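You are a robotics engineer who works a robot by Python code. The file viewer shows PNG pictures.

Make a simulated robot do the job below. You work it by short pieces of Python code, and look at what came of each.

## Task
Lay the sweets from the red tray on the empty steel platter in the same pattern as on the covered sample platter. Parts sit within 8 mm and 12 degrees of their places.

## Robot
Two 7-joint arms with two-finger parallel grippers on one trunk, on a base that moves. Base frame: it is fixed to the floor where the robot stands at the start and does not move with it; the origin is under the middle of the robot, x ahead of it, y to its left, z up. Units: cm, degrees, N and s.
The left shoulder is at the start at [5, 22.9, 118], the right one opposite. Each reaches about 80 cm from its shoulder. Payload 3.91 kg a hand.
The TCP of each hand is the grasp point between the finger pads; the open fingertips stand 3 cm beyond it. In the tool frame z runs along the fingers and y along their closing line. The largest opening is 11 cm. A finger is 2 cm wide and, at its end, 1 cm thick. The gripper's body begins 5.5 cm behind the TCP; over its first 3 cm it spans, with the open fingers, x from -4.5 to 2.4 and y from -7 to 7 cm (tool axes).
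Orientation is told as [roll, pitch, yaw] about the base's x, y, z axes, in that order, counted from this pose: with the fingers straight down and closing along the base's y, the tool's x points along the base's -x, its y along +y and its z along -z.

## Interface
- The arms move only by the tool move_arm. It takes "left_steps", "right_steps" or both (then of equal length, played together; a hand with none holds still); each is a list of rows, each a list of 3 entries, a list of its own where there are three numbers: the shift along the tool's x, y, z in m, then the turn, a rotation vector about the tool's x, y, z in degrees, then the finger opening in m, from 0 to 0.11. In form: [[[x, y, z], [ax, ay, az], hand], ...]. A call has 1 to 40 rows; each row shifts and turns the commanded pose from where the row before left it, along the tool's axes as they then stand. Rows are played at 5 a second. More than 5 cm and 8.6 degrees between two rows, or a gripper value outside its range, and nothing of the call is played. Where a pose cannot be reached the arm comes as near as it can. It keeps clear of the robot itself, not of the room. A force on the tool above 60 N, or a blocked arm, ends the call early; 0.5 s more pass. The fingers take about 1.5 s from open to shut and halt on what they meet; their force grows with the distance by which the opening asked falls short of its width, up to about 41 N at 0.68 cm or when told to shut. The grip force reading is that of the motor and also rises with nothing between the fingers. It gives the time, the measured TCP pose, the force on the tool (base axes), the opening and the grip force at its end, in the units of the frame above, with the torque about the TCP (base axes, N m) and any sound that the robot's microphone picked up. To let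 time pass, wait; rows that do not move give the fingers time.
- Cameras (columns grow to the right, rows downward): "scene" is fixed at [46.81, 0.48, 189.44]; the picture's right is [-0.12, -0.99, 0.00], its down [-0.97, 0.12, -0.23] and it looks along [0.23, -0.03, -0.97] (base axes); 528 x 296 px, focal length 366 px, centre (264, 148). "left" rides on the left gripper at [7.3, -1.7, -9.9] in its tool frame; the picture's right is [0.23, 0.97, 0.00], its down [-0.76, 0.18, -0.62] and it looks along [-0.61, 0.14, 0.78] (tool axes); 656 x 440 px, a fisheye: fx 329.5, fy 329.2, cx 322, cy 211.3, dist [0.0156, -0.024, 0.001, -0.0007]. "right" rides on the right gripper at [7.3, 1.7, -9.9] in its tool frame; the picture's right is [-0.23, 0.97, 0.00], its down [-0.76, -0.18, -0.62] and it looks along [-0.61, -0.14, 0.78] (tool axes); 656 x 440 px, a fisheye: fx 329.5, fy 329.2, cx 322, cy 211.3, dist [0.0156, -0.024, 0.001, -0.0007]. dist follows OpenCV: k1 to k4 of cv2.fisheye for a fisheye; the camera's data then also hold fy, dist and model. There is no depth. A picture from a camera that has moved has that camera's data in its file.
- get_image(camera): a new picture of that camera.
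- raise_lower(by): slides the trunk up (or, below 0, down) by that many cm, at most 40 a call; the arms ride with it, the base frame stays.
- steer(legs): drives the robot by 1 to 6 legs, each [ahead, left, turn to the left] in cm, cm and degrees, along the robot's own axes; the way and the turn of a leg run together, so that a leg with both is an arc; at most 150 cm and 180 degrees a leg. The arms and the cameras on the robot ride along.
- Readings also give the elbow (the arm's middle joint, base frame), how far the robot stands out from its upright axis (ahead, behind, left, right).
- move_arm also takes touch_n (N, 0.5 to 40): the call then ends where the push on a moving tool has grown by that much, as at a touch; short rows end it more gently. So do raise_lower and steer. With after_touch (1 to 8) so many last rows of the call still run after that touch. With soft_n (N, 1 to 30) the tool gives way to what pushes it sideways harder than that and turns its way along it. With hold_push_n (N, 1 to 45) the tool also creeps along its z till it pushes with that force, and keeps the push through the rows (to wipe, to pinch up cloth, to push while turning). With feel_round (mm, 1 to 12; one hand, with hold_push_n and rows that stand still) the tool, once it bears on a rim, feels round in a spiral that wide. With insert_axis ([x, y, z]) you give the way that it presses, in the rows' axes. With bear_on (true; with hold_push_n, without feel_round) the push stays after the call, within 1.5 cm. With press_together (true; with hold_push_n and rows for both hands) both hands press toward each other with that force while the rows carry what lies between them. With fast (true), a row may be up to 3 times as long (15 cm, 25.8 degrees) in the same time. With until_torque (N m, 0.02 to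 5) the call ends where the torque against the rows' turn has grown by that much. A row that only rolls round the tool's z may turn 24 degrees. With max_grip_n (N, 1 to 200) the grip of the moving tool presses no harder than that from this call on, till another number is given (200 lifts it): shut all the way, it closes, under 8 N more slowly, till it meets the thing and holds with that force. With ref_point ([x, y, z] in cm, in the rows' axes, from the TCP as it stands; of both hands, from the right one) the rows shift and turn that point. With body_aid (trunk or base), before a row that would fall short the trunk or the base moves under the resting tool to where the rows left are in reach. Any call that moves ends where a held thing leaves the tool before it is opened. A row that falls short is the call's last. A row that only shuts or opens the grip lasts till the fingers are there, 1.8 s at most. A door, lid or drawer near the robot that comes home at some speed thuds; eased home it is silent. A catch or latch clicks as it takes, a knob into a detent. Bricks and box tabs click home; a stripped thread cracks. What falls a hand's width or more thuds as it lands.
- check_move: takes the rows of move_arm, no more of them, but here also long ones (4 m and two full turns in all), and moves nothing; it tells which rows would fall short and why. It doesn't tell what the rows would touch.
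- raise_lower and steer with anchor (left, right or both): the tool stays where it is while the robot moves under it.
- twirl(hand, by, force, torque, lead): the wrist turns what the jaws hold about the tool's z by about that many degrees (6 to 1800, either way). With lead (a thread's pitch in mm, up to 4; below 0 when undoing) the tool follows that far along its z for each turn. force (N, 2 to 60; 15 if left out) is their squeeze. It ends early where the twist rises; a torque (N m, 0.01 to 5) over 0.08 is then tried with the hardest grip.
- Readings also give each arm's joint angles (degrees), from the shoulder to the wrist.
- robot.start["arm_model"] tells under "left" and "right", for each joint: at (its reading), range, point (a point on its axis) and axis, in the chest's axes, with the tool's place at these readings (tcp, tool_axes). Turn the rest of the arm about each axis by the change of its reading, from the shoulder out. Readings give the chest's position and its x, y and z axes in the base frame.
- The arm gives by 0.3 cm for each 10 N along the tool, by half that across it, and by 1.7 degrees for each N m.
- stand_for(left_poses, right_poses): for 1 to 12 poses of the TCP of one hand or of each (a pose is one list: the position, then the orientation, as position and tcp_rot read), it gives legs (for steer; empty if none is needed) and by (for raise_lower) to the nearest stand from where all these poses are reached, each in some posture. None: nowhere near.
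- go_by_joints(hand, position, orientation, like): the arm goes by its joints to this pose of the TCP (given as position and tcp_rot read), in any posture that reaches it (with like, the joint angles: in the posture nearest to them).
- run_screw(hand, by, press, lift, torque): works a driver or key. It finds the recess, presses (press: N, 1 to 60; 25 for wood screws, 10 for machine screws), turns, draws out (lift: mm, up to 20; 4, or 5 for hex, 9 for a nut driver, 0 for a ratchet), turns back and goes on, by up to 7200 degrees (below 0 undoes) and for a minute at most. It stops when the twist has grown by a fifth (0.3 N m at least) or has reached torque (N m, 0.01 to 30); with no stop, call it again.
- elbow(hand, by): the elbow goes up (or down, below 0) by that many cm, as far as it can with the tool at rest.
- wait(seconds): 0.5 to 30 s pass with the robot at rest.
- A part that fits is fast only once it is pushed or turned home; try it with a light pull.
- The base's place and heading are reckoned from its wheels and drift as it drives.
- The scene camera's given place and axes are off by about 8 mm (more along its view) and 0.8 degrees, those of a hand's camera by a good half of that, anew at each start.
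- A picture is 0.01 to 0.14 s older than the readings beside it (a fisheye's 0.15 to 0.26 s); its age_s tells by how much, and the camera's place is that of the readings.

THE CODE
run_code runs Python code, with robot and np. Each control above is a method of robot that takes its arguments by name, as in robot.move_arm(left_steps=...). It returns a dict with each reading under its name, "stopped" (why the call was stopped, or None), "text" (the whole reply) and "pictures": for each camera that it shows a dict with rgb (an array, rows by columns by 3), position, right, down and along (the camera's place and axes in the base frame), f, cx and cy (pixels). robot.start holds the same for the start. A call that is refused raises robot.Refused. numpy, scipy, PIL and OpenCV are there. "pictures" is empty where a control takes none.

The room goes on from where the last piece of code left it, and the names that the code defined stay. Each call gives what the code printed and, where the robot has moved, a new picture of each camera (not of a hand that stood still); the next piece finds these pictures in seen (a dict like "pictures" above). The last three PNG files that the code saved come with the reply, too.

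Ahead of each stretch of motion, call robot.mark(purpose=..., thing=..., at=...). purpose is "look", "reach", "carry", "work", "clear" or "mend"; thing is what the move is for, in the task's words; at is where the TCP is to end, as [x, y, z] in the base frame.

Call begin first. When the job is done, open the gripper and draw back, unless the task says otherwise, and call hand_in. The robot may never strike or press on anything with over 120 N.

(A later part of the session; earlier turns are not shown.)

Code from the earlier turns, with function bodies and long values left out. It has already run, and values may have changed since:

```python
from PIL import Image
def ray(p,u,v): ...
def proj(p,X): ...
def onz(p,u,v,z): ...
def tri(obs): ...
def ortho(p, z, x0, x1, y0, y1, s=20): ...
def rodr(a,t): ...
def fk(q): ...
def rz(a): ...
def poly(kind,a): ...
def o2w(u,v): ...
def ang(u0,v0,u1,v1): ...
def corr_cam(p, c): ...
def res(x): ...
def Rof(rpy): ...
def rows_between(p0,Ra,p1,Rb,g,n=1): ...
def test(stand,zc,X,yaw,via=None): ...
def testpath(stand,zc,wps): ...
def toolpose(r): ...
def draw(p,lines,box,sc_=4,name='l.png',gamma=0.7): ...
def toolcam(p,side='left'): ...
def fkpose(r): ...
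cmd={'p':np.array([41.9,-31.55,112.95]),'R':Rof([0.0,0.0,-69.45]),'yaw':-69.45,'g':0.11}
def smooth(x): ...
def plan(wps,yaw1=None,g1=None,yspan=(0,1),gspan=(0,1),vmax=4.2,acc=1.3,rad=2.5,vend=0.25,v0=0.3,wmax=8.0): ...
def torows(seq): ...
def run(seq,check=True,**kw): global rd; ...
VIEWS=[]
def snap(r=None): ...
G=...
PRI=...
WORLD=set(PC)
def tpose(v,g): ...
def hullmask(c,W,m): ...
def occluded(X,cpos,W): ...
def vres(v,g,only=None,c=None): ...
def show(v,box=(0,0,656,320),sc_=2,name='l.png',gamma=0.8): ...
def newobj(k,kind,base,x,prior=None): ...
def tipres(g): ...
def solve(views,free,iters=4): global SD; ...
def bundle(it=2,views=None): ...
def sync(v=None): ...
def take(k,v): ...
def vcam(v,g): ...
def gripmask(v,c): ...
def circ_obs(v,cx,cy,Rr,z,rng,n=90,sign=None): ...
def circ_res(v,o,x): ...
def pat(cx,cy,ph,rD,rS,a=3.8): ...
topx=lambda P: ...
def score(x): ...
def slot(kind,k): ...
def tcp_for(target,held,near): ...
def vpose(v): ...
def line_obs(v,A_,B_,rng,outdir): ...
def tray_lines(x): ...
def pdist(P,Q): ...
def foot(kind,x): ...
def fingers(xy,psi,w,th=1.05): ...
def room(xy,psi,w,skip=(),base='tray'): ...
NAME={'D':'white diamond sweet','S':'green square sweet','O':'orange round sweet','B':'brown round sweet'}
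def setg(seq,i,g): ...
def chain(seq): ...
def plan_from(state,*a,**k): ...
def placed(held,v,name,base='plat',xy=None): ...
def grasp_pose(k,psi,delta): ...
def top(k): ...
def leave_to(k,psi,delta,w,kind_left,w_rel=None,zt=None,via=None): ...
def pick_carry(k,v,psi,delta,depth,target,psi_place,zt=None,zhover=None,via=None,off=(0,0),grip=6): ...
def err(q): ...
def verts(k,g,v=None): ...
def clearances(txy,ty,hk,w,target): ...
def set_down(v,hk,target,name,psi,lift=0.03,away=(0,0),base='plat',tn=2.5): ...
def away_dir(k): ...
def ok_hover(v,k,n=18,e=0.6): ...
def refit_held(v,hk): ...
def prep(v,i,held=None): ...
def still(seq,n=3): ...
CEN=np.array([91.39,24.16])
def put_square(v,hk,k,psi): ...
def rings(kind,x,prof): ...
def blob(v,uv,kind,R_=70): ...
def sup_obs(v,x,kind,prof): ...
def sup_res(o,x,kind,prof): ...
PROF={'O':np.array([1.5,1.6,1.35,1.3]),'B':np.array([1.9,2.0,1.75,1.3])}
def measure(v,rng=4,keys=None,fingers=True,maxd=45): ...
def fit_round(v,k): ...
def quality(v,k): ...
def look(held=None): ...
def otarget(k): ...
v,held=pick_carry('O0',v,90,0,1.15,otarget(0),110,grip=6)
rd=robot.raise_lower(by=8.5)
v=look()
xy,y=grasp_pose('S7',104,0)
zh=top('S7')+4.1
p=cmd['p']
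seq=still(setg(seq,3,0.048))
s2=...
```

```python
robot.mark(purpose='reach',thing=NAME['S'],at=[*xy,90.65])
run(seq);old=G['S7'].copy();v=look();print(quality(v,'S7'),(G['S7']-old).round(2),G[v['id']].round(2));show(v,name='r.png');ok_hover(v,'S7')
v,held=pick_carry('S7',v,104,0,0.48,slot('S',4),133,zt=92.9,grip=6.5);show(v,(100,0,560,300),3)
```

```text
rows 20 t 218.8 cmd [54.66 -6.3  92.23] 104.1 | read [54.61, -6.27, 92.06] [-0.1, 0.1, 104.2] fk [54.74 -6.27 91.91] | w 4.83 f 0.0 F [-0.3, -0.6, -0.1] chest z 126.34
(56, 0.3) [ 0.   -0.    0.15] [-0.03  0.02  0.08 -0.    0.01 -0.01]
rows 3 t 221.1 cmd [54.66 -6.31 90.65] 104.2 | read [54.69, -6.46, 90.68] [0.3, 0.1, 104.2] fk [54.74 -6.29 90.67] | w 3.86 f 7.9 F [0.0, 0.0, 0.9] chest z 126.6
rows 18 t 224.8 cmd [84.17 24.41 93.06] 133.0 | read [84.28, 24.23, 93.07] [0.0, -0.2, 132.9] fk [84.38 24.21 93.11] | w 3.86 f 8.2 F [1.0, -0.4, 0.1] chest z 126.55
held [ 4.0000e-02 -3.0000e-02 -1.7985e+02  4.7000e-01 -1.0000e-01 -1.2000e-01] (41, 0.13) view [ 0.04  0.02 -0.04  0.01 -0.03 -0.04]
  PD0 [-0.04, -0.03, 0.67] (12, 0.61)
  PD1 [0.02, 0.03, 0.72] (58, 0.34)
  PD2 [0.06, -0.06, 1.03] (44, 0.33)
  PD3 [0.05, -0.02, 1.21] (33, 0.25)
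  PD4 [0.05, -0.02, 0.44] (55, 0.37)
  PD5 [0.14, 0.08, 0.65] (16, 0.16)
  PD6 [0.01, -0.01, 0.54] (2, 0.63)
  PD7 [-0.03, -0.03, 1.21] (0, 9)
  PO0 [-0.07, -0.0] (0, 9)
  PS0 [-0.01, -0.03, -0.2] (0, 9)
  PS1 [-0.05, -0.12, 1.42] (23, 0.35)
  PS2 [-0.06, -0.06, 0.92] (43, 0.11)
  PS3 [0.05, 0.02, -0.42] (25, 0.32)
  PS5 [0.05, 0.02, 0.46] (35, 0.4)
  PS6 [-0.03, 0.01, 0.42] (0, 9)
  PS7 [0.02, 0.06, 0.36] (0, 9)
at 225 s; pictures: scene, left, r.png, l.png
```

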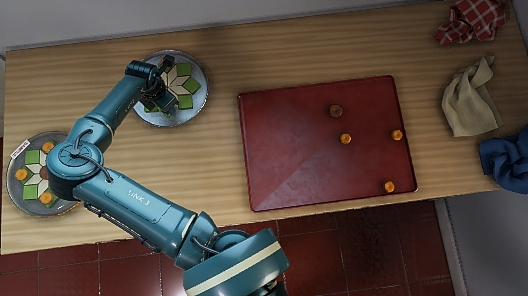

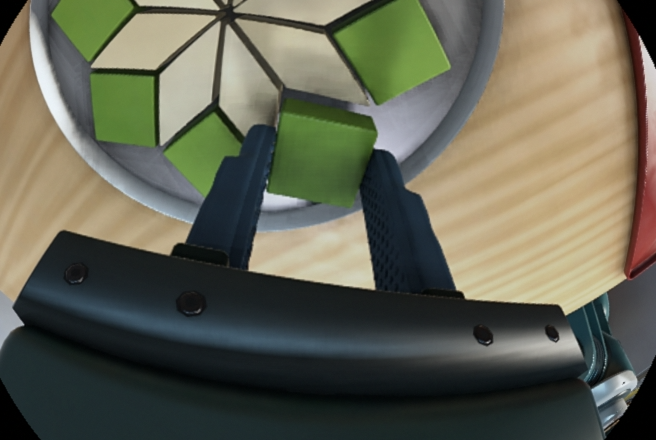

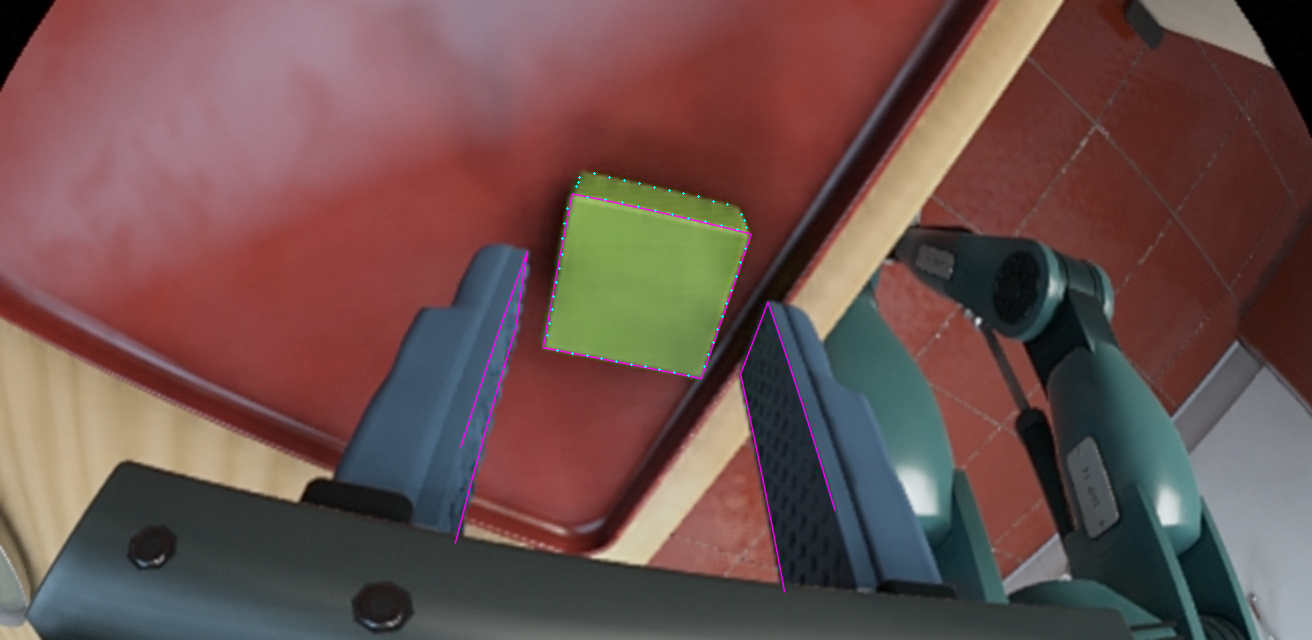

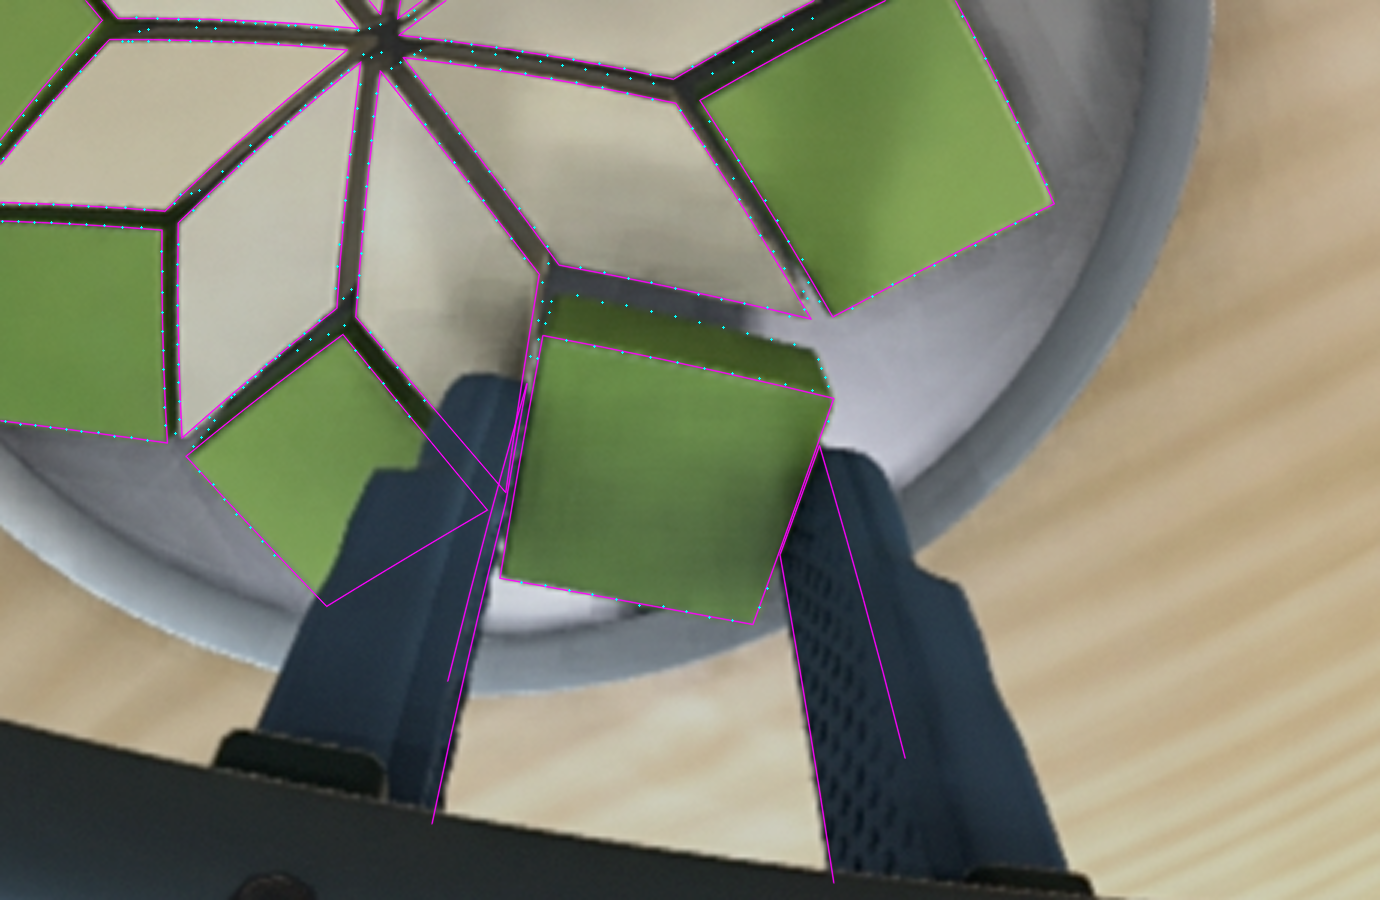

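```python
put_square(v,held,4,133)
v=leave_to('O3',180,0,0.044,'S',0.046);show(v,name='r.png');ok_hover(v,'O3',14,0.9)
v,held=pick_carry('O3',v,180,0,1.15,otarget(2),140,grip=6);show(v,(100,0,560,300),3)
```

```text
gaps {'PD3': (0.29, -1.14), 'PD4': (0.37, 1.24), 'PS3': (0.54, 0.18), 'PS5': (0.52, 1.39)}
rows 5 t 226.3 cmd [84.18 24.36 91.25] 132.9 | read [84.12, 24.43, 91.08] [0.0, -0.2, 132.9] fk [84.05 24.37 91.23] | w 3.86 f 8.2 F [-0.5, -0.2, 0.2] chest z 126.55
PS4 [-0.11, 0.04, 0.0]
rows 1 t 227.1 cmd [84.08 24.4  91.15] 132.9 | read [84.12, 24.42, 91.12] [0.0, 0.4, 132.8] fk [84.13 24.39 91.16] | w 4.58 f 0.0 F [-0.5, -0.2, -0.3] chest z 126.38
rows 25 t 232.8 cmd [ 53.7  -36.05  92.  ] 180.0 | read [53.68, -36.16, 92.12] [0.3, 0.2, 179.9] fk [ 53.55 -36.18  92.11] | w 4.52 f 0.1 F [0.5, 0.0, -0.2] chest z 126.32
hover O3 (24, 0.54) moved [-0.01  0.02  0.  ] view [0. 0. 0. 0. 0. 0.]
rows 4 t 234.7 cmd [ 53.69 -36.02  89.75] 180.0 | read [53.7, -36.0, 89.73] [-0.2, 0.4, 180.1] fk [ 53.59 -36.03  89.7 ] | w 3.14 f 4.7 F [0.6, 0.0, 0.5] chest z 126.32
rows 28 t 240.4 cmd [91.61 31.35 92.39] 140.0 | read [91.7, 31.39, 92.58] [-0.1, 0.0, 140.3] fk [91.71 31.35 92.65] | w 3.14 f 4.5 F [-0.3, -0.2, 0.0] chest z 126.68
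held [-0.08 -0.01  0.    1.15  0.    0.  ] (13, 0.52) view [ 0.01 -0.   -0.04 -0.01  0.02  0.07]
  PD0 [-0.04, -0.03, 0.65] (28, 0.33)
  PD1 [0.02, 0.02, 0.67] (45, 0.3)
  PD2 [0.07, -0.07, 1.02] (28, 0.24)
  PD3 [0.05, -0.02, 1.21] (43, 0.27)
  PD4 [0.05, -0.02, 0.51] (47, 0.35)
  PD5 [0.15, 0.08, 0.6] (43, 0.25)
  PD6 [0.0, -0.01, 0.51] (36, 0.29)
  PD7 [-0.03, -0.03, 1.14] (22, 0.24)
  PO0 [-0.07, -0.0] (0, 9)
  PS0 [-0.01, -0.03, -0.2] (0, 9)
  PS1 [-0.04, -0.12, 1.36] (25, 0.16)
  PS2 [-0.05, -0.06, 1.09] (20, 0.33)
  PS3 [0.06, 0.0, 0.06] (14, 0.2)
  PS4 [-0.03, 0.0, 0.11] (45, 0.15)
  PS5 [0.05, 0.03, 0.55] (42, 0.18)
  PS6 [-0.03, 0.01, 0.32] (35, 0.3)
  PS7 [0.02, 0.06, 0.36] (0, 9)
at 240 s; pictures: scene, left, r.png, l.png
```

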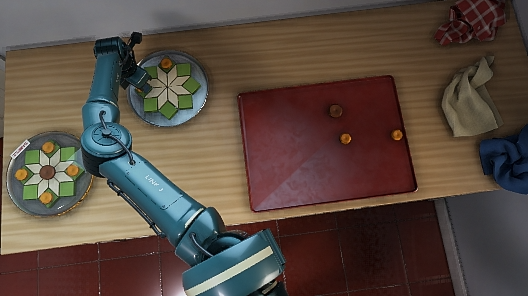

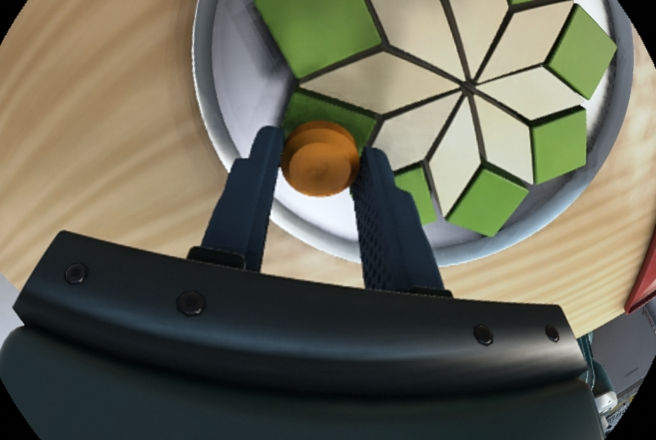

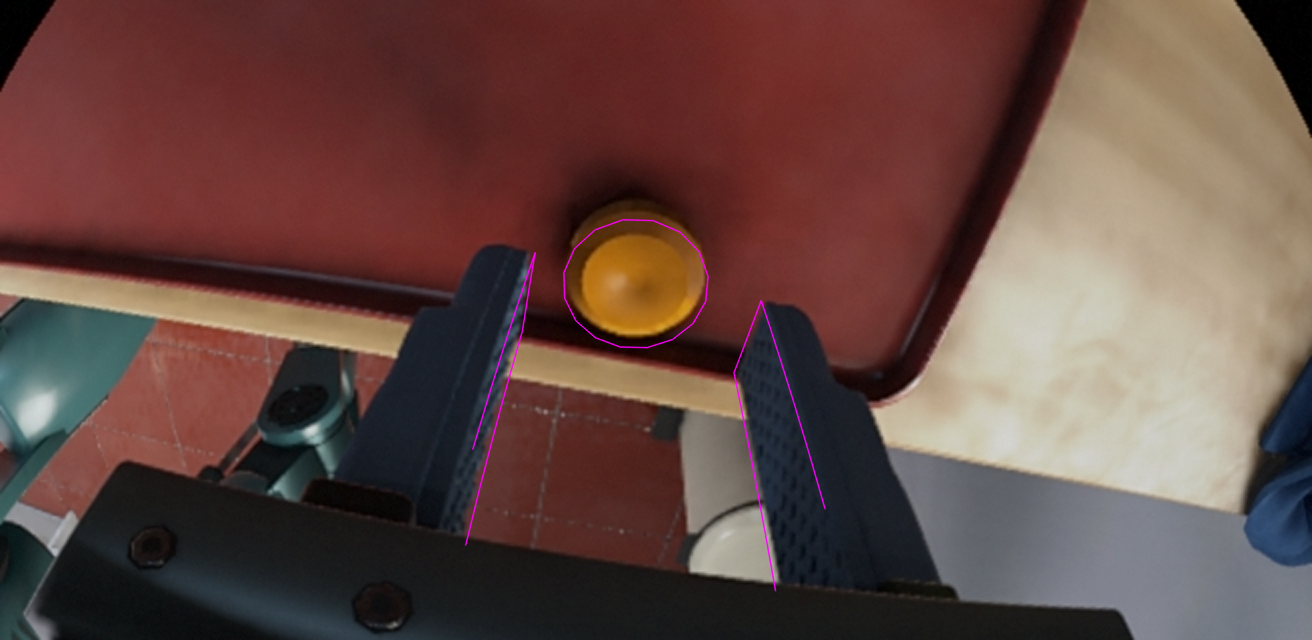

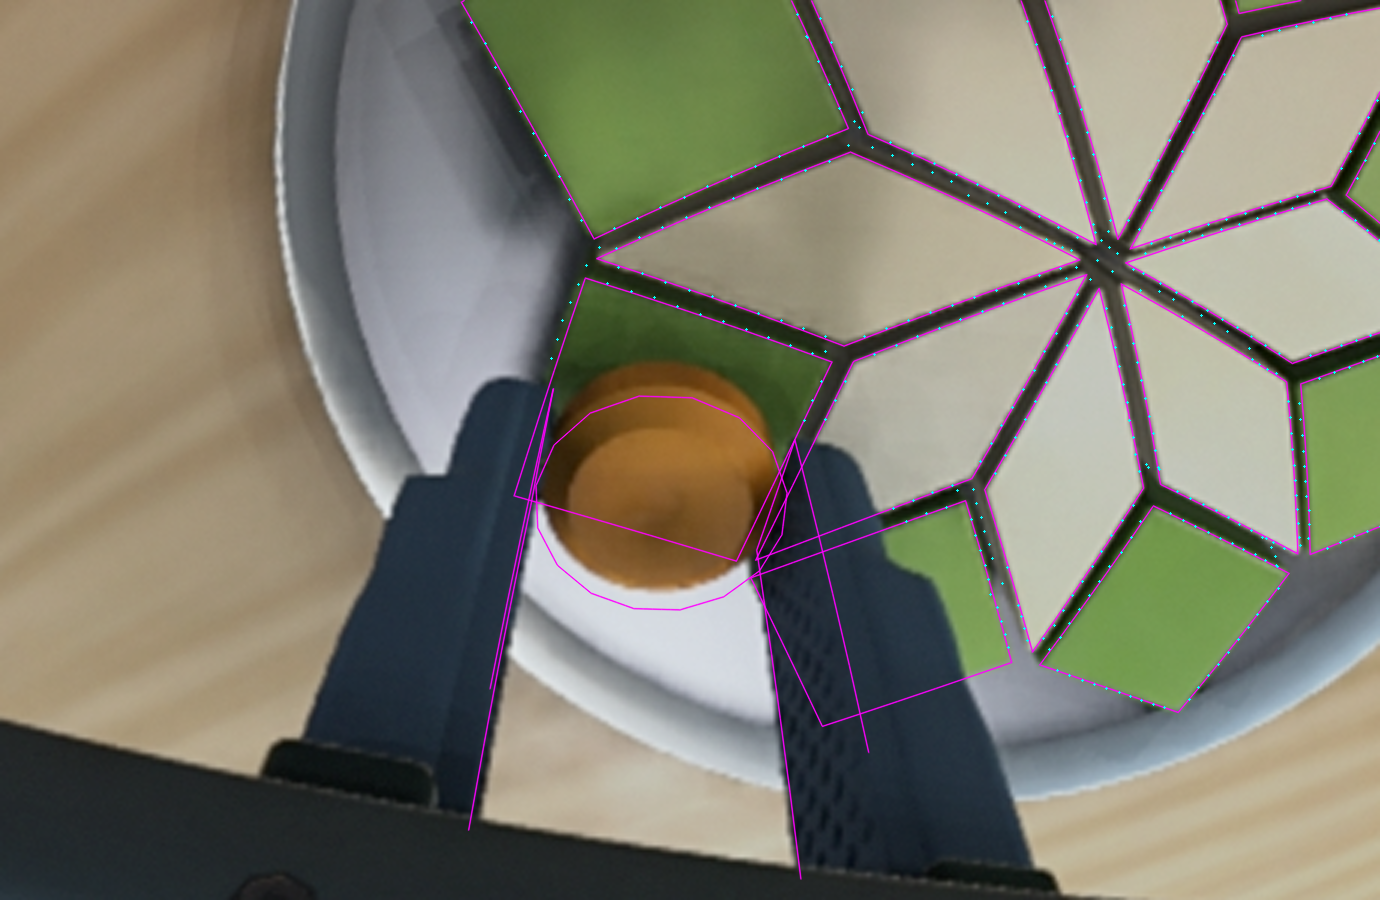

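```python
set_down(v,held,otarget(2),'PO2',140,lift=0.02,base='top',tn=1.8)
v=leave_to('B0',110,0,0.053,'O',0.042)
W=rings('B',[*G['B0'][:2],G['zt'][0]],PROF['B']);draw(vcam(v,G),[W[:32],W[64:96],W[96:]],(220,60,420,240),5,'r.png',0.6);
```

```text
gaps 
rows 3 t 241.9 cmd [91.55 31.39 91.48] 140.0 | read [91.51, 31.48, 91.49] [-0.1, -0.1, 139.8] fk [91.45 31.48 91.56] | w 3.14 f 5.0 F [-0.1, -0.1, 0.8] chest z 126.68
STOPPED stopped in row 3 (left hand): the force on the tool changed by as much as was asked; the commanded pose now lies on the row's line, as far along as the tool got
PO2 [-0.09, 0.06]
rows 1 t 242.5 cmd [91.48 31.48 91.52] 139.8 | read [91.51, 31.47, 91.49] [-0.1, -0.1, 139.8] fk [91.5  31.4  91.57] | w 4.24 f 0.0 F [-0.6, -1.0, -0.2] chest z 126.68
rows 22 t 247.0 cmd [ 77.99 -24.71  92.02] 110.0 | read [77.96, -24.67, 92.24] [0.2, 0.3, 110.1] fk [ 77.81 -24.65  92.12] | w 5.35 f 0.1 F [-0.1, 0.4, 0.0] chest z 126.78
hover B0 (24, 0.62) moved [ 0.06 -0.06  0.  ] view [0. 0. 0. 0. 0. 0.]
at 247 s; pictures: scene, left, r.png
```

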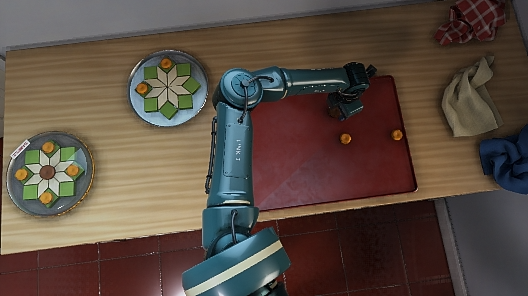

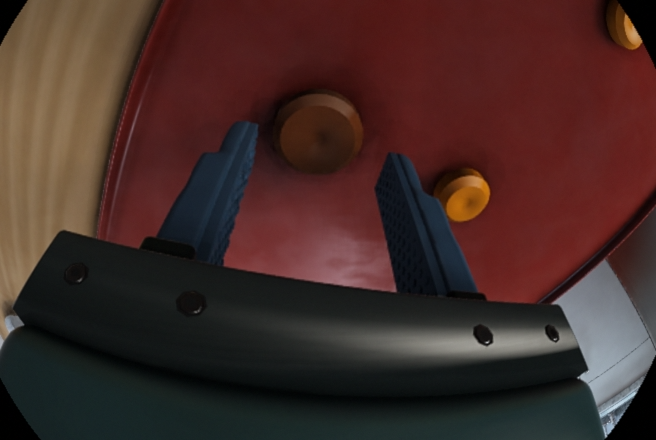

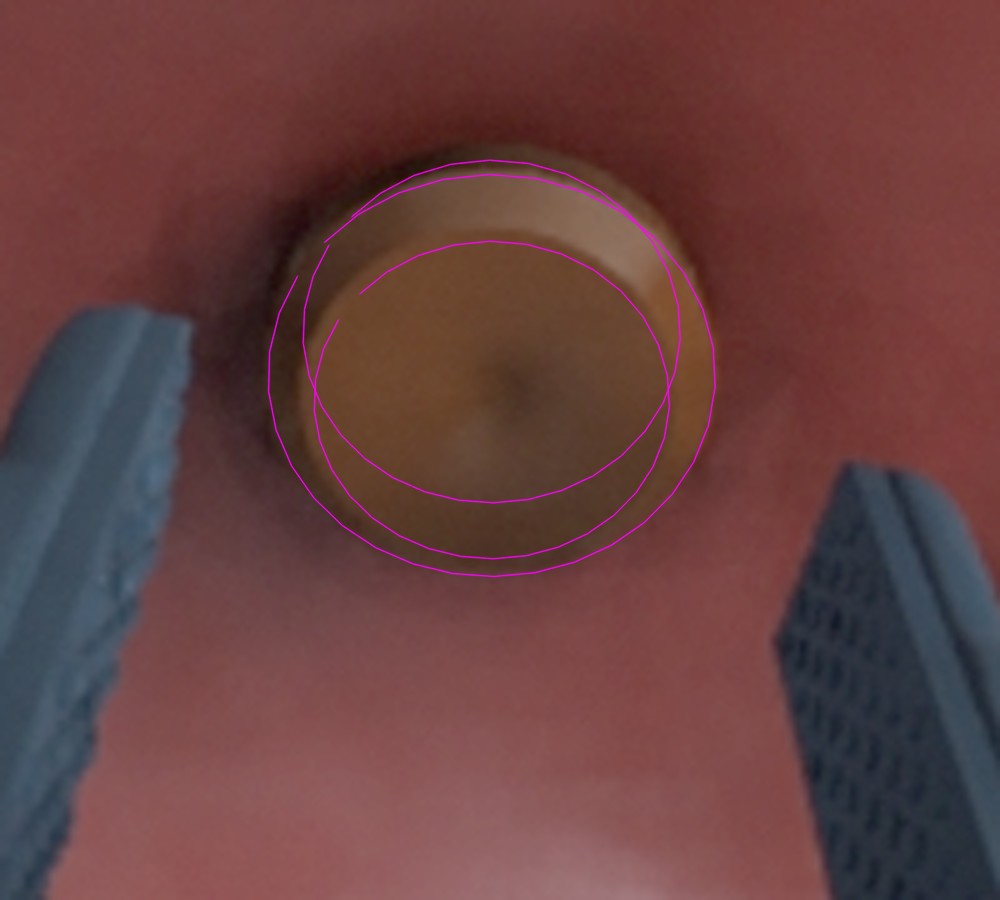

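```python
v,held=pick_carry('B0',v,110,0,1.17,np.r_[CEN,0],115,grip=6);show(v,(100,0,560,300),3)
```

```text
rows 4 t 249.2 cmd [ 78.05 -24.76  89.75] 110.0 | read [78.02, -24.83, 89.76] [-0.4, -0.1, 110.1] fk [ 77.85 -24.89  89.72] | w 4.12 f 8.9 F [0.0, -0.6, -0.6] chest z 126.78
rows 22 t 253.7 cmd [91.39 24.16 92.37] 115.0 | read [91.53, 23.99, 92.62] [-0.6, -0.2, 114.7] fk [91.59 23.96 92.63] | w 4.09 f 9.1 F [-0.2, -0.3, 0.5] chest z 126.48
held [ 0.01 -0.01  0.    1.17  0.    0.  ] (16, 0.55) view [ 0.05  0.04 -0.02  0.01  0.01  0.07]
  PD0 [-0.04, -0.03, 0.64] (26, 0.19)
  PD1 [0.02, 0.02, 0.67] (1, 0.39)
  PD2 [0.06, -0.07, 1.0] (23, 0.31)
  PD3 [0.05, -0.02, 1.18] (6, 0.27)
  PD4 [0.04, -0.02, 0.47] (13, 0.34)
  PD5 [0.14, 0.07, 0.57] (33, 0.21)
  PD6 [-0.0, -0.03, 0.51] (28, 0.38)
  PD7 [-0.03, -0.04, 1.12] (31, 0.16)
  PO0 [-0.06, -0.03] (24, 0.29)
  PO2 [-0.09, 0.06] (0, 9)
  PS0 [-0.01, -0.04, -0.15] (26, 0.11)
  PS1 [-0.05, -0.12, 1.32] (26, 0.26)
  PS2 [-0.05, -0.06, 1.12] (14, 0.16)
  PS3 [0.05, -0.0, 0.16] (30, 0.19)
  PS4 [-0.02, 0.01, 0.23] (13, 0.16)
  PS5 [0.05, 0.02, 0.53] (42, 0.24)
  PS6 [-0.04, 0.02, 0.36] (31, 0.27)
  PS7 [0.01, 0.05, 0.39] (16, 0.17)
at 254 s; pictures: scene, left, l.png
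```

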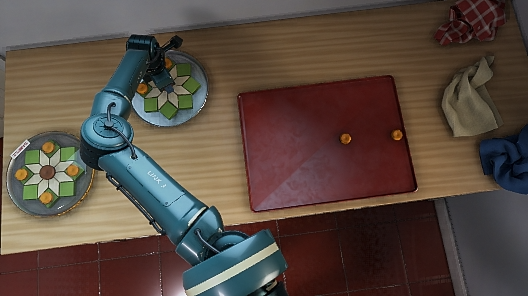

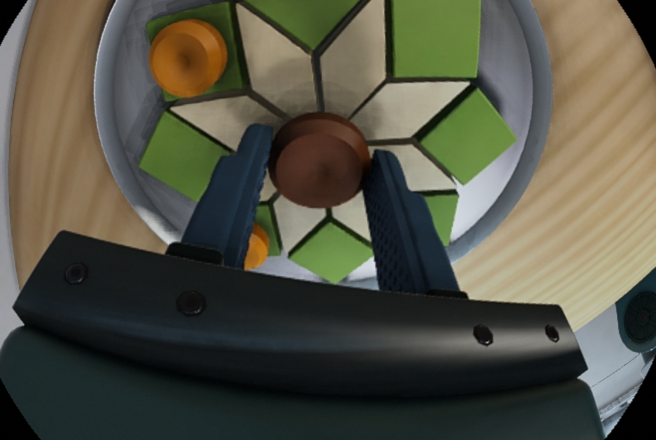

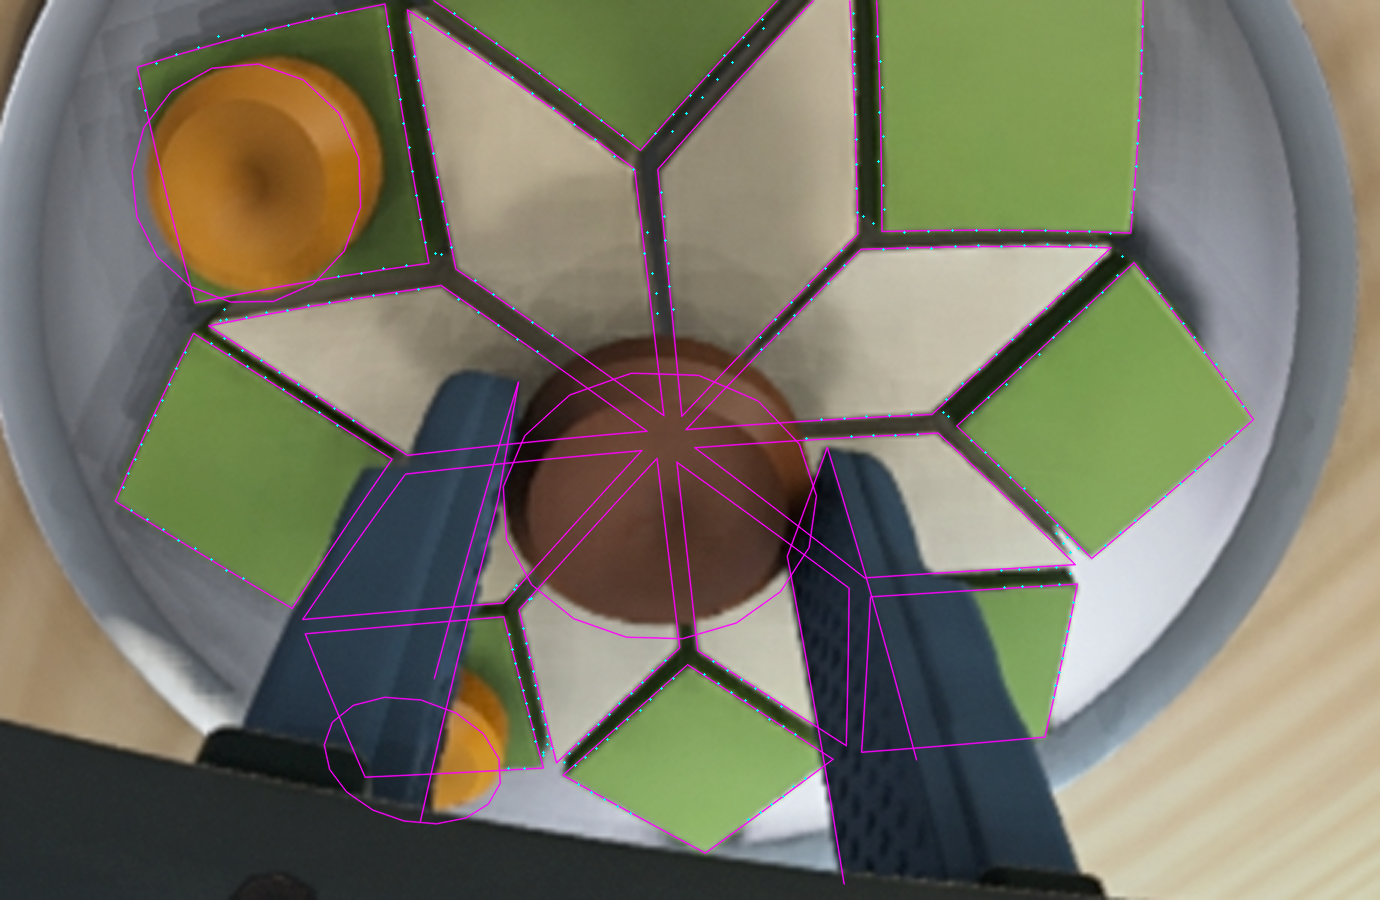

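```python
set_down(v,held,np.r_[CEN,0],'PB0',115,lift=0.02,base='top',tn=1.8)
v=leave_to('O2',90,0,0.044,'B',0.051);show(v,name='r.png');ok_hover(v,'O2',14,0.9)
v,held=pick_carry('O2',v,90,0,1.15,otarget(4),125,grip=6);show(v,(100,0,560,300),3)
```

```text
gaps 
rows 4 t 255.3 cmd [91.39 24.15 91.48] 115.0 | read [91.39, 24.2, 91.61] [0.1, -0.1, 114.8] fk [91.3  24.15 91.56] | w 4.09 f 9.1 F [0.7, -0.3, -0.6] chest z 126.48
STOPPED stopped in row 4 (left hand): the force on the tool changed by as much as was asked; the commanded pose now lies on the row's line, as far along as the tool got
PB0 [-0.05, 0.03]
rows 1 t 255.9 cmd [91.34 24.17 91.59] 114.8 | read [91.39, 24.19, 91.6] [0.1, -0.1, 114.8] fk [91.3  24.15 91.56] | w 5.13 f 0.0 F [0.5, -0.6, -0.2] chest z 126.48
rows 25 t 261.0 cmd [ 68.44 -41.42  92.  ] 90.0 | read [68.5, -41.35, 92.12] [0.2, 0.2, 90.5] fk [ 68.57 -41.42  92.17] | w 4.39 f 0.1 F [-0.2, 1.0, 0.4] chest z 126.31
hover O2 (24, 0.31) moved [ 0.04 -0.01  0.  ] view [0. 0. 0. 0. 0. 0.]
rows 4 t 263.4 cmd [ 68.47 -41.43  89.75] 90.0 | read [68.45, -41.37, 89.75] [0.1, -0.2, 89.5] fk [ 68.46 -41.55  89.76] | w 3.08 f 7.3 F [-0.2, 0.1, -0.2] chest z 126.31
rows 26 t 268.7 cmd [84.16 24.42 92.39] 125.0 | read [84.54, 24.24, 92.3] [0.1, -0.2, 124.5] fk [84.44 24.24 92.32] | w 3.06 f 7.4 F [0.3, -0.3, -0.8] chest z 126.52
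held [0.01 0.   0.   1.15 0.   0.  ] (13, 1.05) view [ 0.1   0.01  0.    0.02 -0.06  0.03]
  PB0 [-0.15, 0.1] (19, 0.57)
  PD0 [-0.04, -0.03, 0.64] (11, 0.19)
  PD1 [0.02, 0.02, 0.66] (32, 0.22)
  PD2 [0.06, -0.06, 1.0] (29, 0.35)
  PD3 [0.05, -0.02, 1.18] (15, 0.27)
  PD4 [0.04, -0.02, 0.44] (40, 0.3)
  PD5 [0.14, 0.07, 0.55] (10, 0.17)
  PD6 [-0.0, -0.03, 0.51] (0, 9)
  PD7 [-0.03, -0.04, 1.12] (0, 9)
  PO0 [-0.06, -0.03] (0, 9)
  PO2 [-0.14, 0.03] (24, 0.74)
  PS0 [-0.01, -0.04, -0.15] (0, 9)
  PS1 [-0.06, -0.13, 1.32] (41, 0.21)
  PS2 [-0.05, -0.06, 1.03] (29, 0.14)
  PS3 [0.06, -0.0, 0.09] (22, 0.25)
  PS4 [-0.02, 0.0, 0.18] (18, 0.18)
  PS5 [0.05, 0.02, 0.43] (33, 0.33)
  PS6 [-0.04, 0.02, 0.36] (0, 9)
  PS7 [0.01, 0.05, 0.39] (0, 9)
at 269 s; pictures: scene, left, r.png, l.png
```

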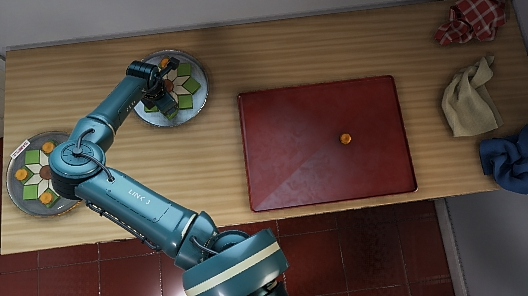

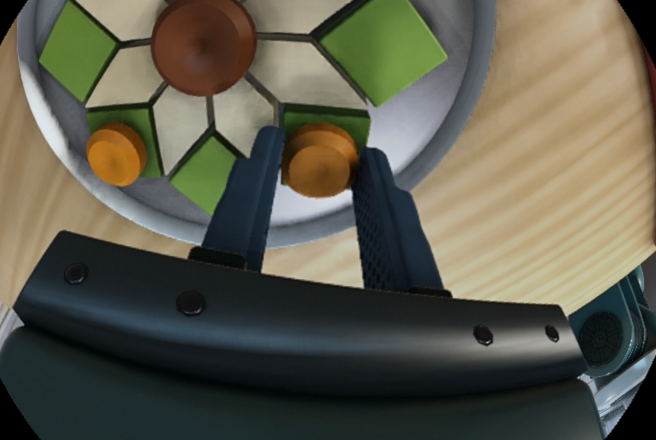

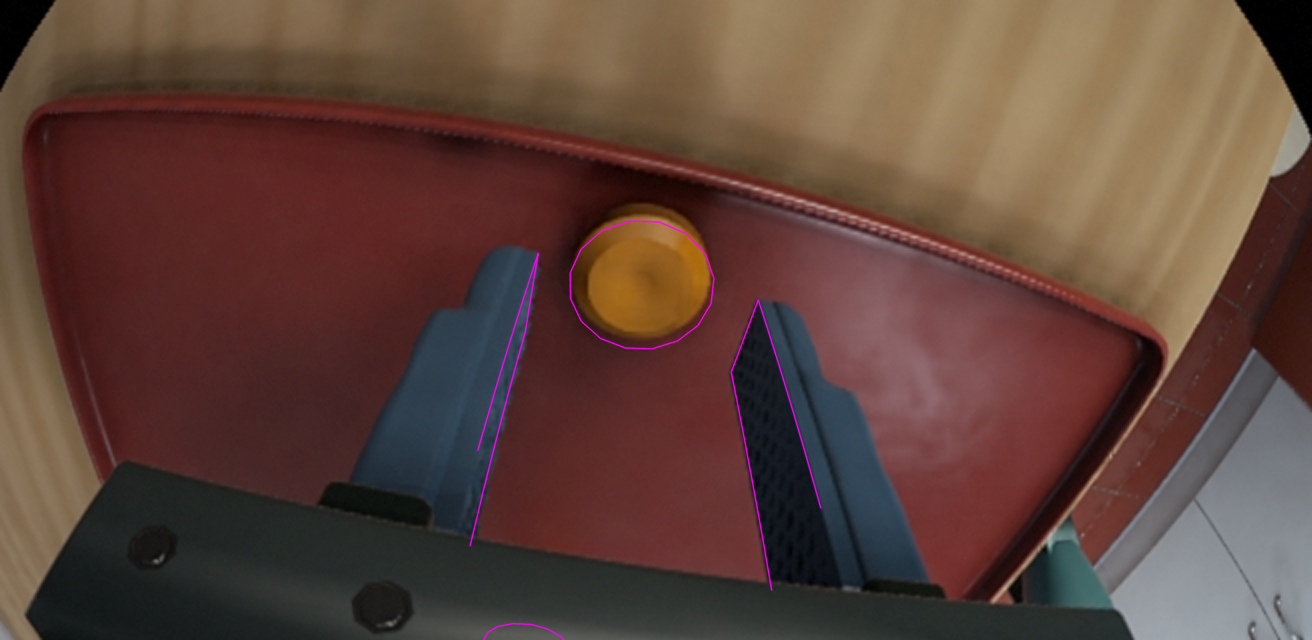

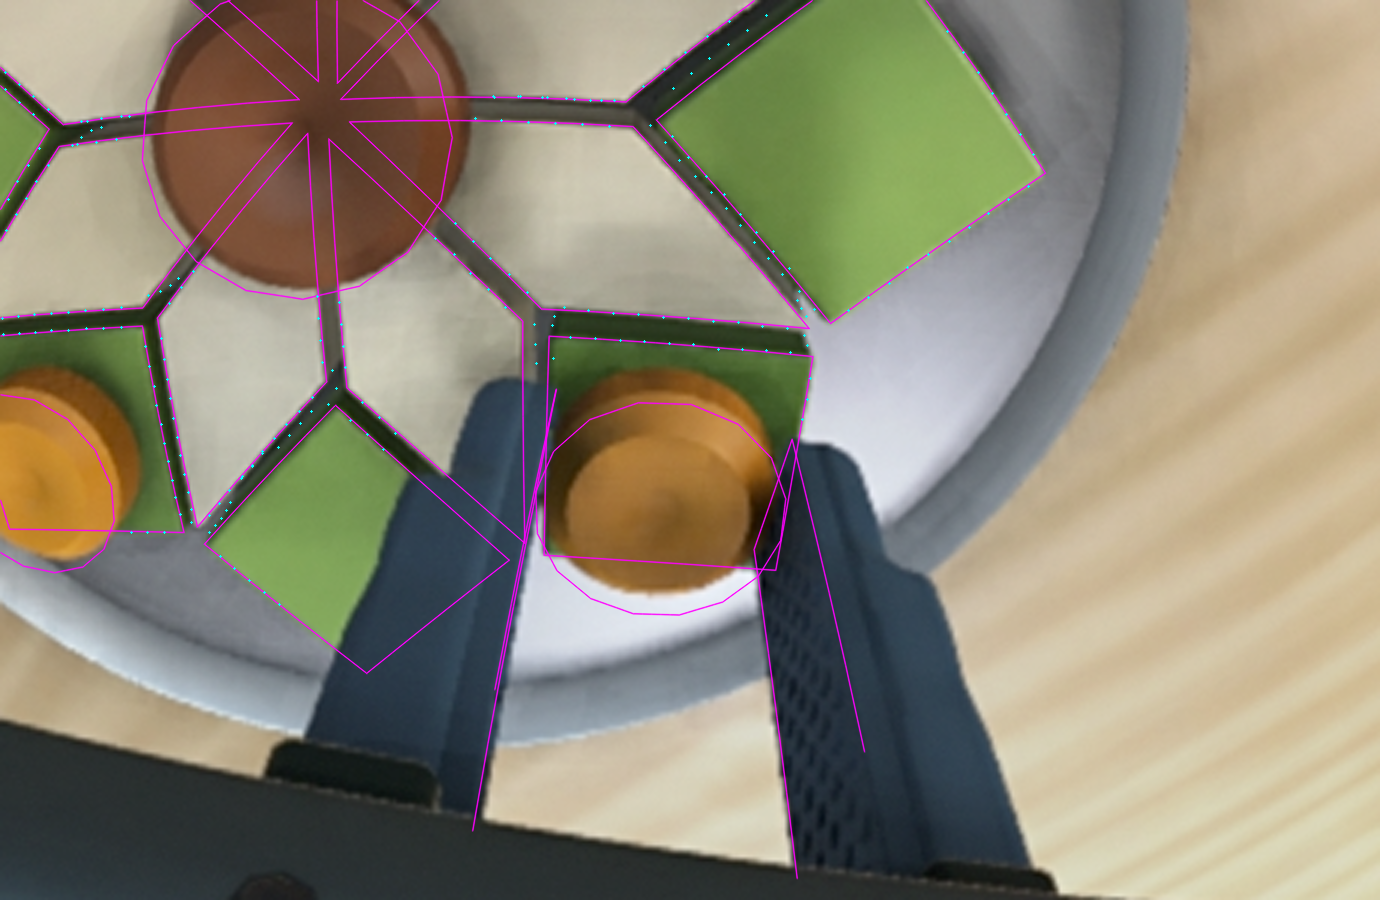

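```python
set_down(v,held,otarget(4),'PO4',125,lift=0.02,base='top',tn=1.8)
v=leave_to('O1',90,0,0.044,'O',0.042);show(v,name='r.png');ok_hover(v,'O1',14,0.9)
v,held=pick_carry('O1',v,90,0,1.15,otarget(6),110,grip=6);show(v,(100,0,560,300),3)
```

```text
gaps 
rows 4 t 269.9 cmd [84.17 24.41 91.48] 125.0 | read [84.15, 24.57, 91.53] [-0.3, 0.3, 125.1] fk [84.03 24.46 91.52] | w 3.06 f 7.0 F [-0.4, -0.2, -0.4] chest z 126.52
PO4 [-0.08, 0.11]
rows 1 t 270.6 cmd [84.09 24.52 91.53] 125.1 | read [84.16, 24.58, 91.55] [0.2, -0.1, 125.1] fk [84.   24.44 91.54] | w 4.19 f 0.2 F [0.1, -0.1, -0.2] chest z 126.52
rows 21 t 274.9 cmd [ 69.22 -26.16  92.  ] 90.0 | read [69.38, -26.26, 92.08] [0.5, 0.1, 90.0] fk [ 69.31 -26.39  92.1 ] | w 4.35 f 0.0 F [-0.3, -0.8, -0.5] chest z 126.34
hover O1 (24, 0.42) moved [ 0.01 -0.06  0.  ] view [0. 0. 0. 0. 0. 0.]
rows 4 t 277.6 cmd [ 69.23 -26.22  89.75] 90.0 | read [69.22, -26.04, 89.89] [-0.1, 0.0, 90.0] fk [ 69.19 -26.17  89.84] | w 3.13 f 5.6 F [0.0, -0.1, 0.3] chest z 126.34
rows 21 t 281.9 cmd [91.12 16.95 92.39] 110.0 | read [90.92, 16.93, 92.54] [-0.4, 0.0, 110.2] fk [90.88 16.88 92.58] | w 3.13 f 5.2 F [0.2, -0.5, 0.5] chest z 126.16
held [-0.13 -0.    0.    1.15  0.    0.  ] (14, 0.79) view [ 0.11  0.02 -0.03 -0.03 -0.02 -0.01]
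  PB0 [-0.15, 0.1] (0, 9)
  PD0 [-0.04, -0.03, 0.64] (14, 0.1)
  PD1 [0.02, 0.02, 0.66] (0, 9)
  PD2 [0.06, -0.06, 1.0] (0, 9)
  PD3 [0.05, -0.02, 1.18] (4, 0.1)
  PD4 [0.04, -0.02, 0.42] (25, 0.13)
  PD5 [0.14, 0.07, 0.54] (10, 0.25)
  PD6 [-0.01, -0.03, 0.45] (9, 1.72)
  PD7 [-0.03, -0.04, 1.12] (22, 0.2)
  PO0 [-0.08, -0.06] (24, 0.43)
  PO2 [-0.14, 0.03] (0, 9)
  PO4 [-0.08, 0.11] (0, 9)
  PS0 [-0.02, -0.04, -0.22] (41, 0.19)
  PS1 [-0.06, -0.13, 1.3] (8, 0.04)
  PS2 [-0.05, -0.06, 1.03] (0, 9)
  PS3 [0.06, -0.0, 0.09] (0, 9)
  PS4 [-0.02, 0.0, 0.12] (7, 0.55)
  PS5 [0.05, 0.02, 0.44] (13, 0.16)
  PS6 [-0.04, 0.01, 0.34] (25, 0.43)
  PS7 [0.0, 0.05, 0.32] (52, 0.3)
at 282 s; pictures: scene, left, r.png, l.png
```

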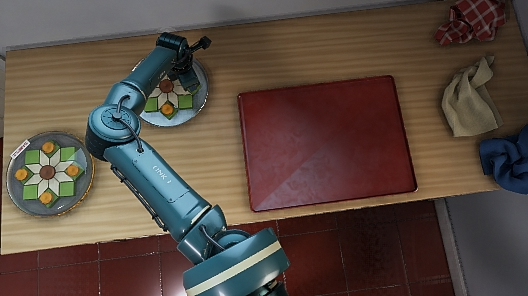

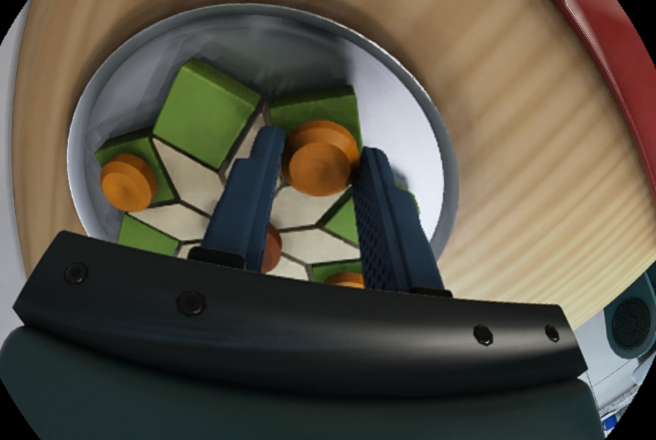

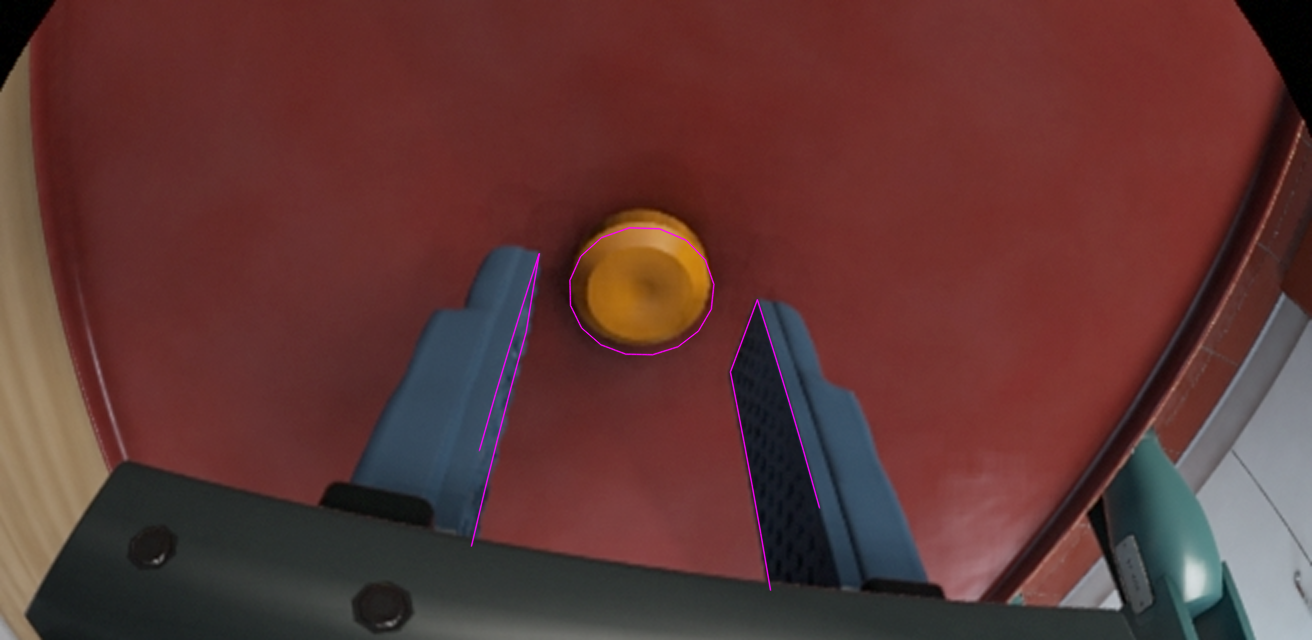

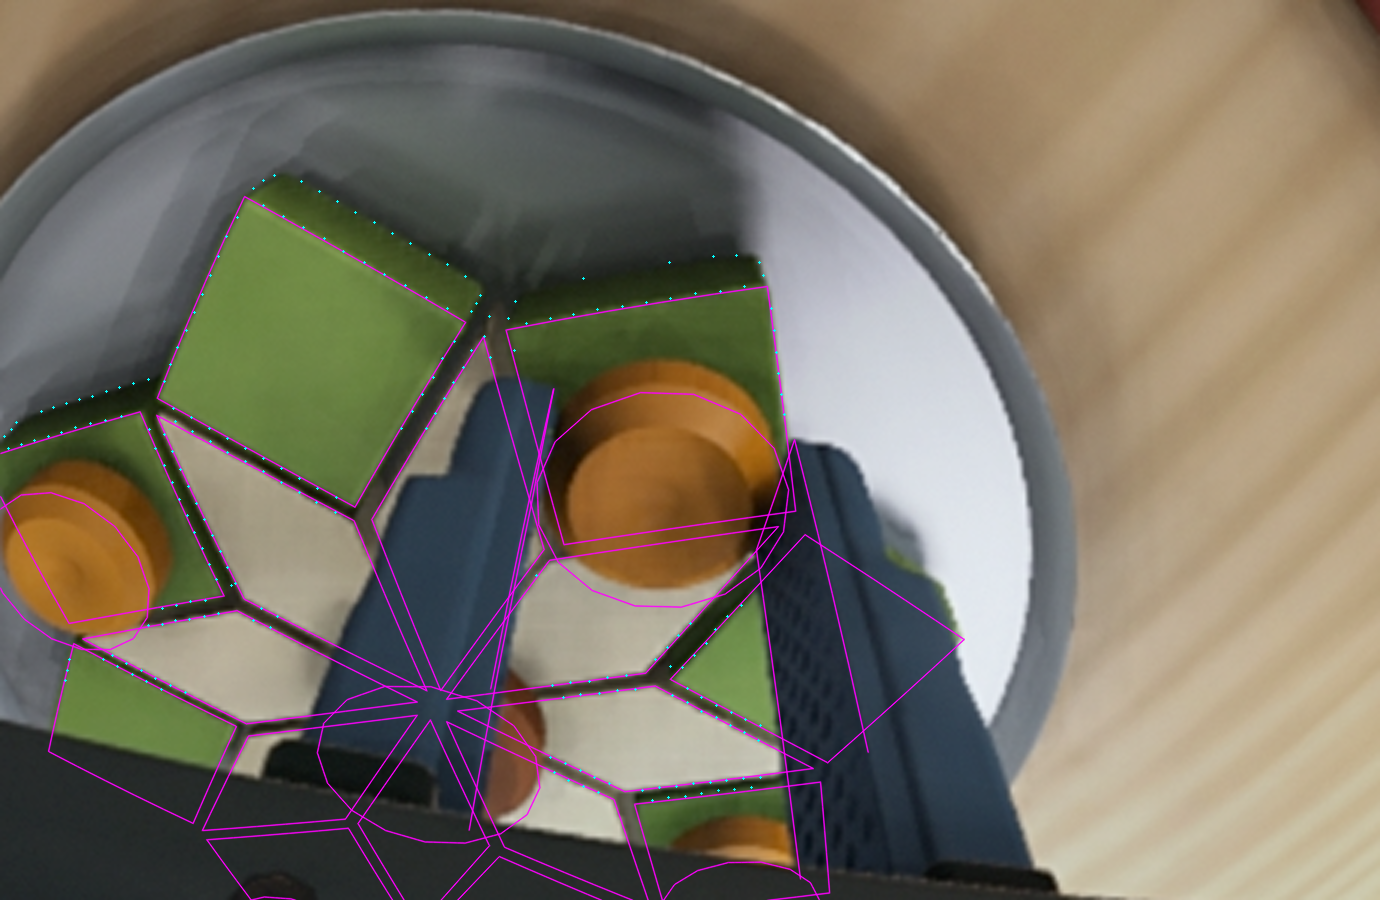

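```python
set_down(v,held,otarget(6),'PO6',110,lift=0.02,base='top',tn=1.8)
p=cmd['p'].copy()
robot.mark(purpose='clear',thing=NAME['O'],at=[85,11,106])
run([(p,cmd['yaw'],0.042)],check=False)
seq=plan([[p[0],p[1],97],[85,11,106]],yaw1=65,yspan=(1,2),rad=3,v0=0.6)
i=next(j for j,s in enumerate(seq) if s[0][2]>95.5)
run(still(setg(seq,i,0.11)))
v=snap();prep(v,len(VIEWS)-1)
for rng in(3,2,1.5):
    measure(v,rng,fingers=False,maxd=60);solve([v],[v['id']],2)
saved={k:G[k].copy() for k in WORLD}
for k in WORLD:
    if k[1] in 'SD': PRI[k]=(G[k].copy(),np.array([.3,.3,4]))
measure(v,2,fingers=False,maxd=60);solve([v],[k for k in v['obs']],3)
print([(q,err(q),quality(v,q)[0]) for q in sorted(WORLD) if q[1] in 'SD'])
Image.fromarray(ortho(vcam(v,G),88.14,77.4,105.4,10.2,38.2,36)).save('r.png');show(v,(170,40,480,300),4)
```

```text
gaps 
rows 3 t 283.4 cmd [91.07 17.08 91.48] 110.0 | read [91.03, 17.01, 91.52] [0.1, -0.2, 109.7] fk [90.95 17.06 91.54] | w 3.13 f 5.6 F [0.5, 0.4, -0.1] chest z 126.16
STOPPED stopped in row 3 (left hand): the force on the tool changed by as much as was asked; the commanded pose now lies on the row's line, as far along as the tool got
PO6 [-0.1, -0.03]
rows 1 t 283.9 cmd [90.99 17.03 91.53] 109.7 | read [91.07, 17.15, 91.48] [0.1, -0.2, 109.7] fk [90.99 17.09 91.56] | w 4.22 f 0.0 F [-0.8, 0.0, -0.1] chest z 126.16
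rows 13 t 286.6 cmd [ 85.  11. 106.] 65.0 | read [85.12, 11.07, 106.0] [0.1, 0.2, 65.3] fk [ 85.01  11.12 105.98] | w 10.96 f 0.1 F [0.7, -0.6, 0.0] chest z 126.11
[('PD0', [-0.06, -0.05, 1.32], 15), ('PD1', [0.06, 0.06, 0.64], 14), ('PD2', [0.03, 0.01, 0.82], 17), ('PD3', [0.02, 0.0, 0.46], 20), ('PD4', [0.0, -0.03, 0.32], 23), ('PD5', [0.16, 0.08, 1.02], 19), ('PD6', [0.02, -0.04, 0.41], 18), ('PD7', [0.03, -0.04, 0.67], 27), ('PS0', [0.02, -0.07, -1.42], 19), ('PS1', [-0.04, -0.15, 1.34], 20), ('PS2', [-0.16, -0.17, 1.82], 11), ('PS3', [-0.01, 0.03, 0.51], 28), ('PS4', [-0.06, -0.04, 0.41], 32), ('PS5', [-0.01, 0.0, 1.04], 47), ('PS6', [-0.08, 0.02, 0.96], 36), ('PS7', [0.0, 0.02, 0.07], 35)]
at 287 s; pictures: scene, left, r.png, l.png
```

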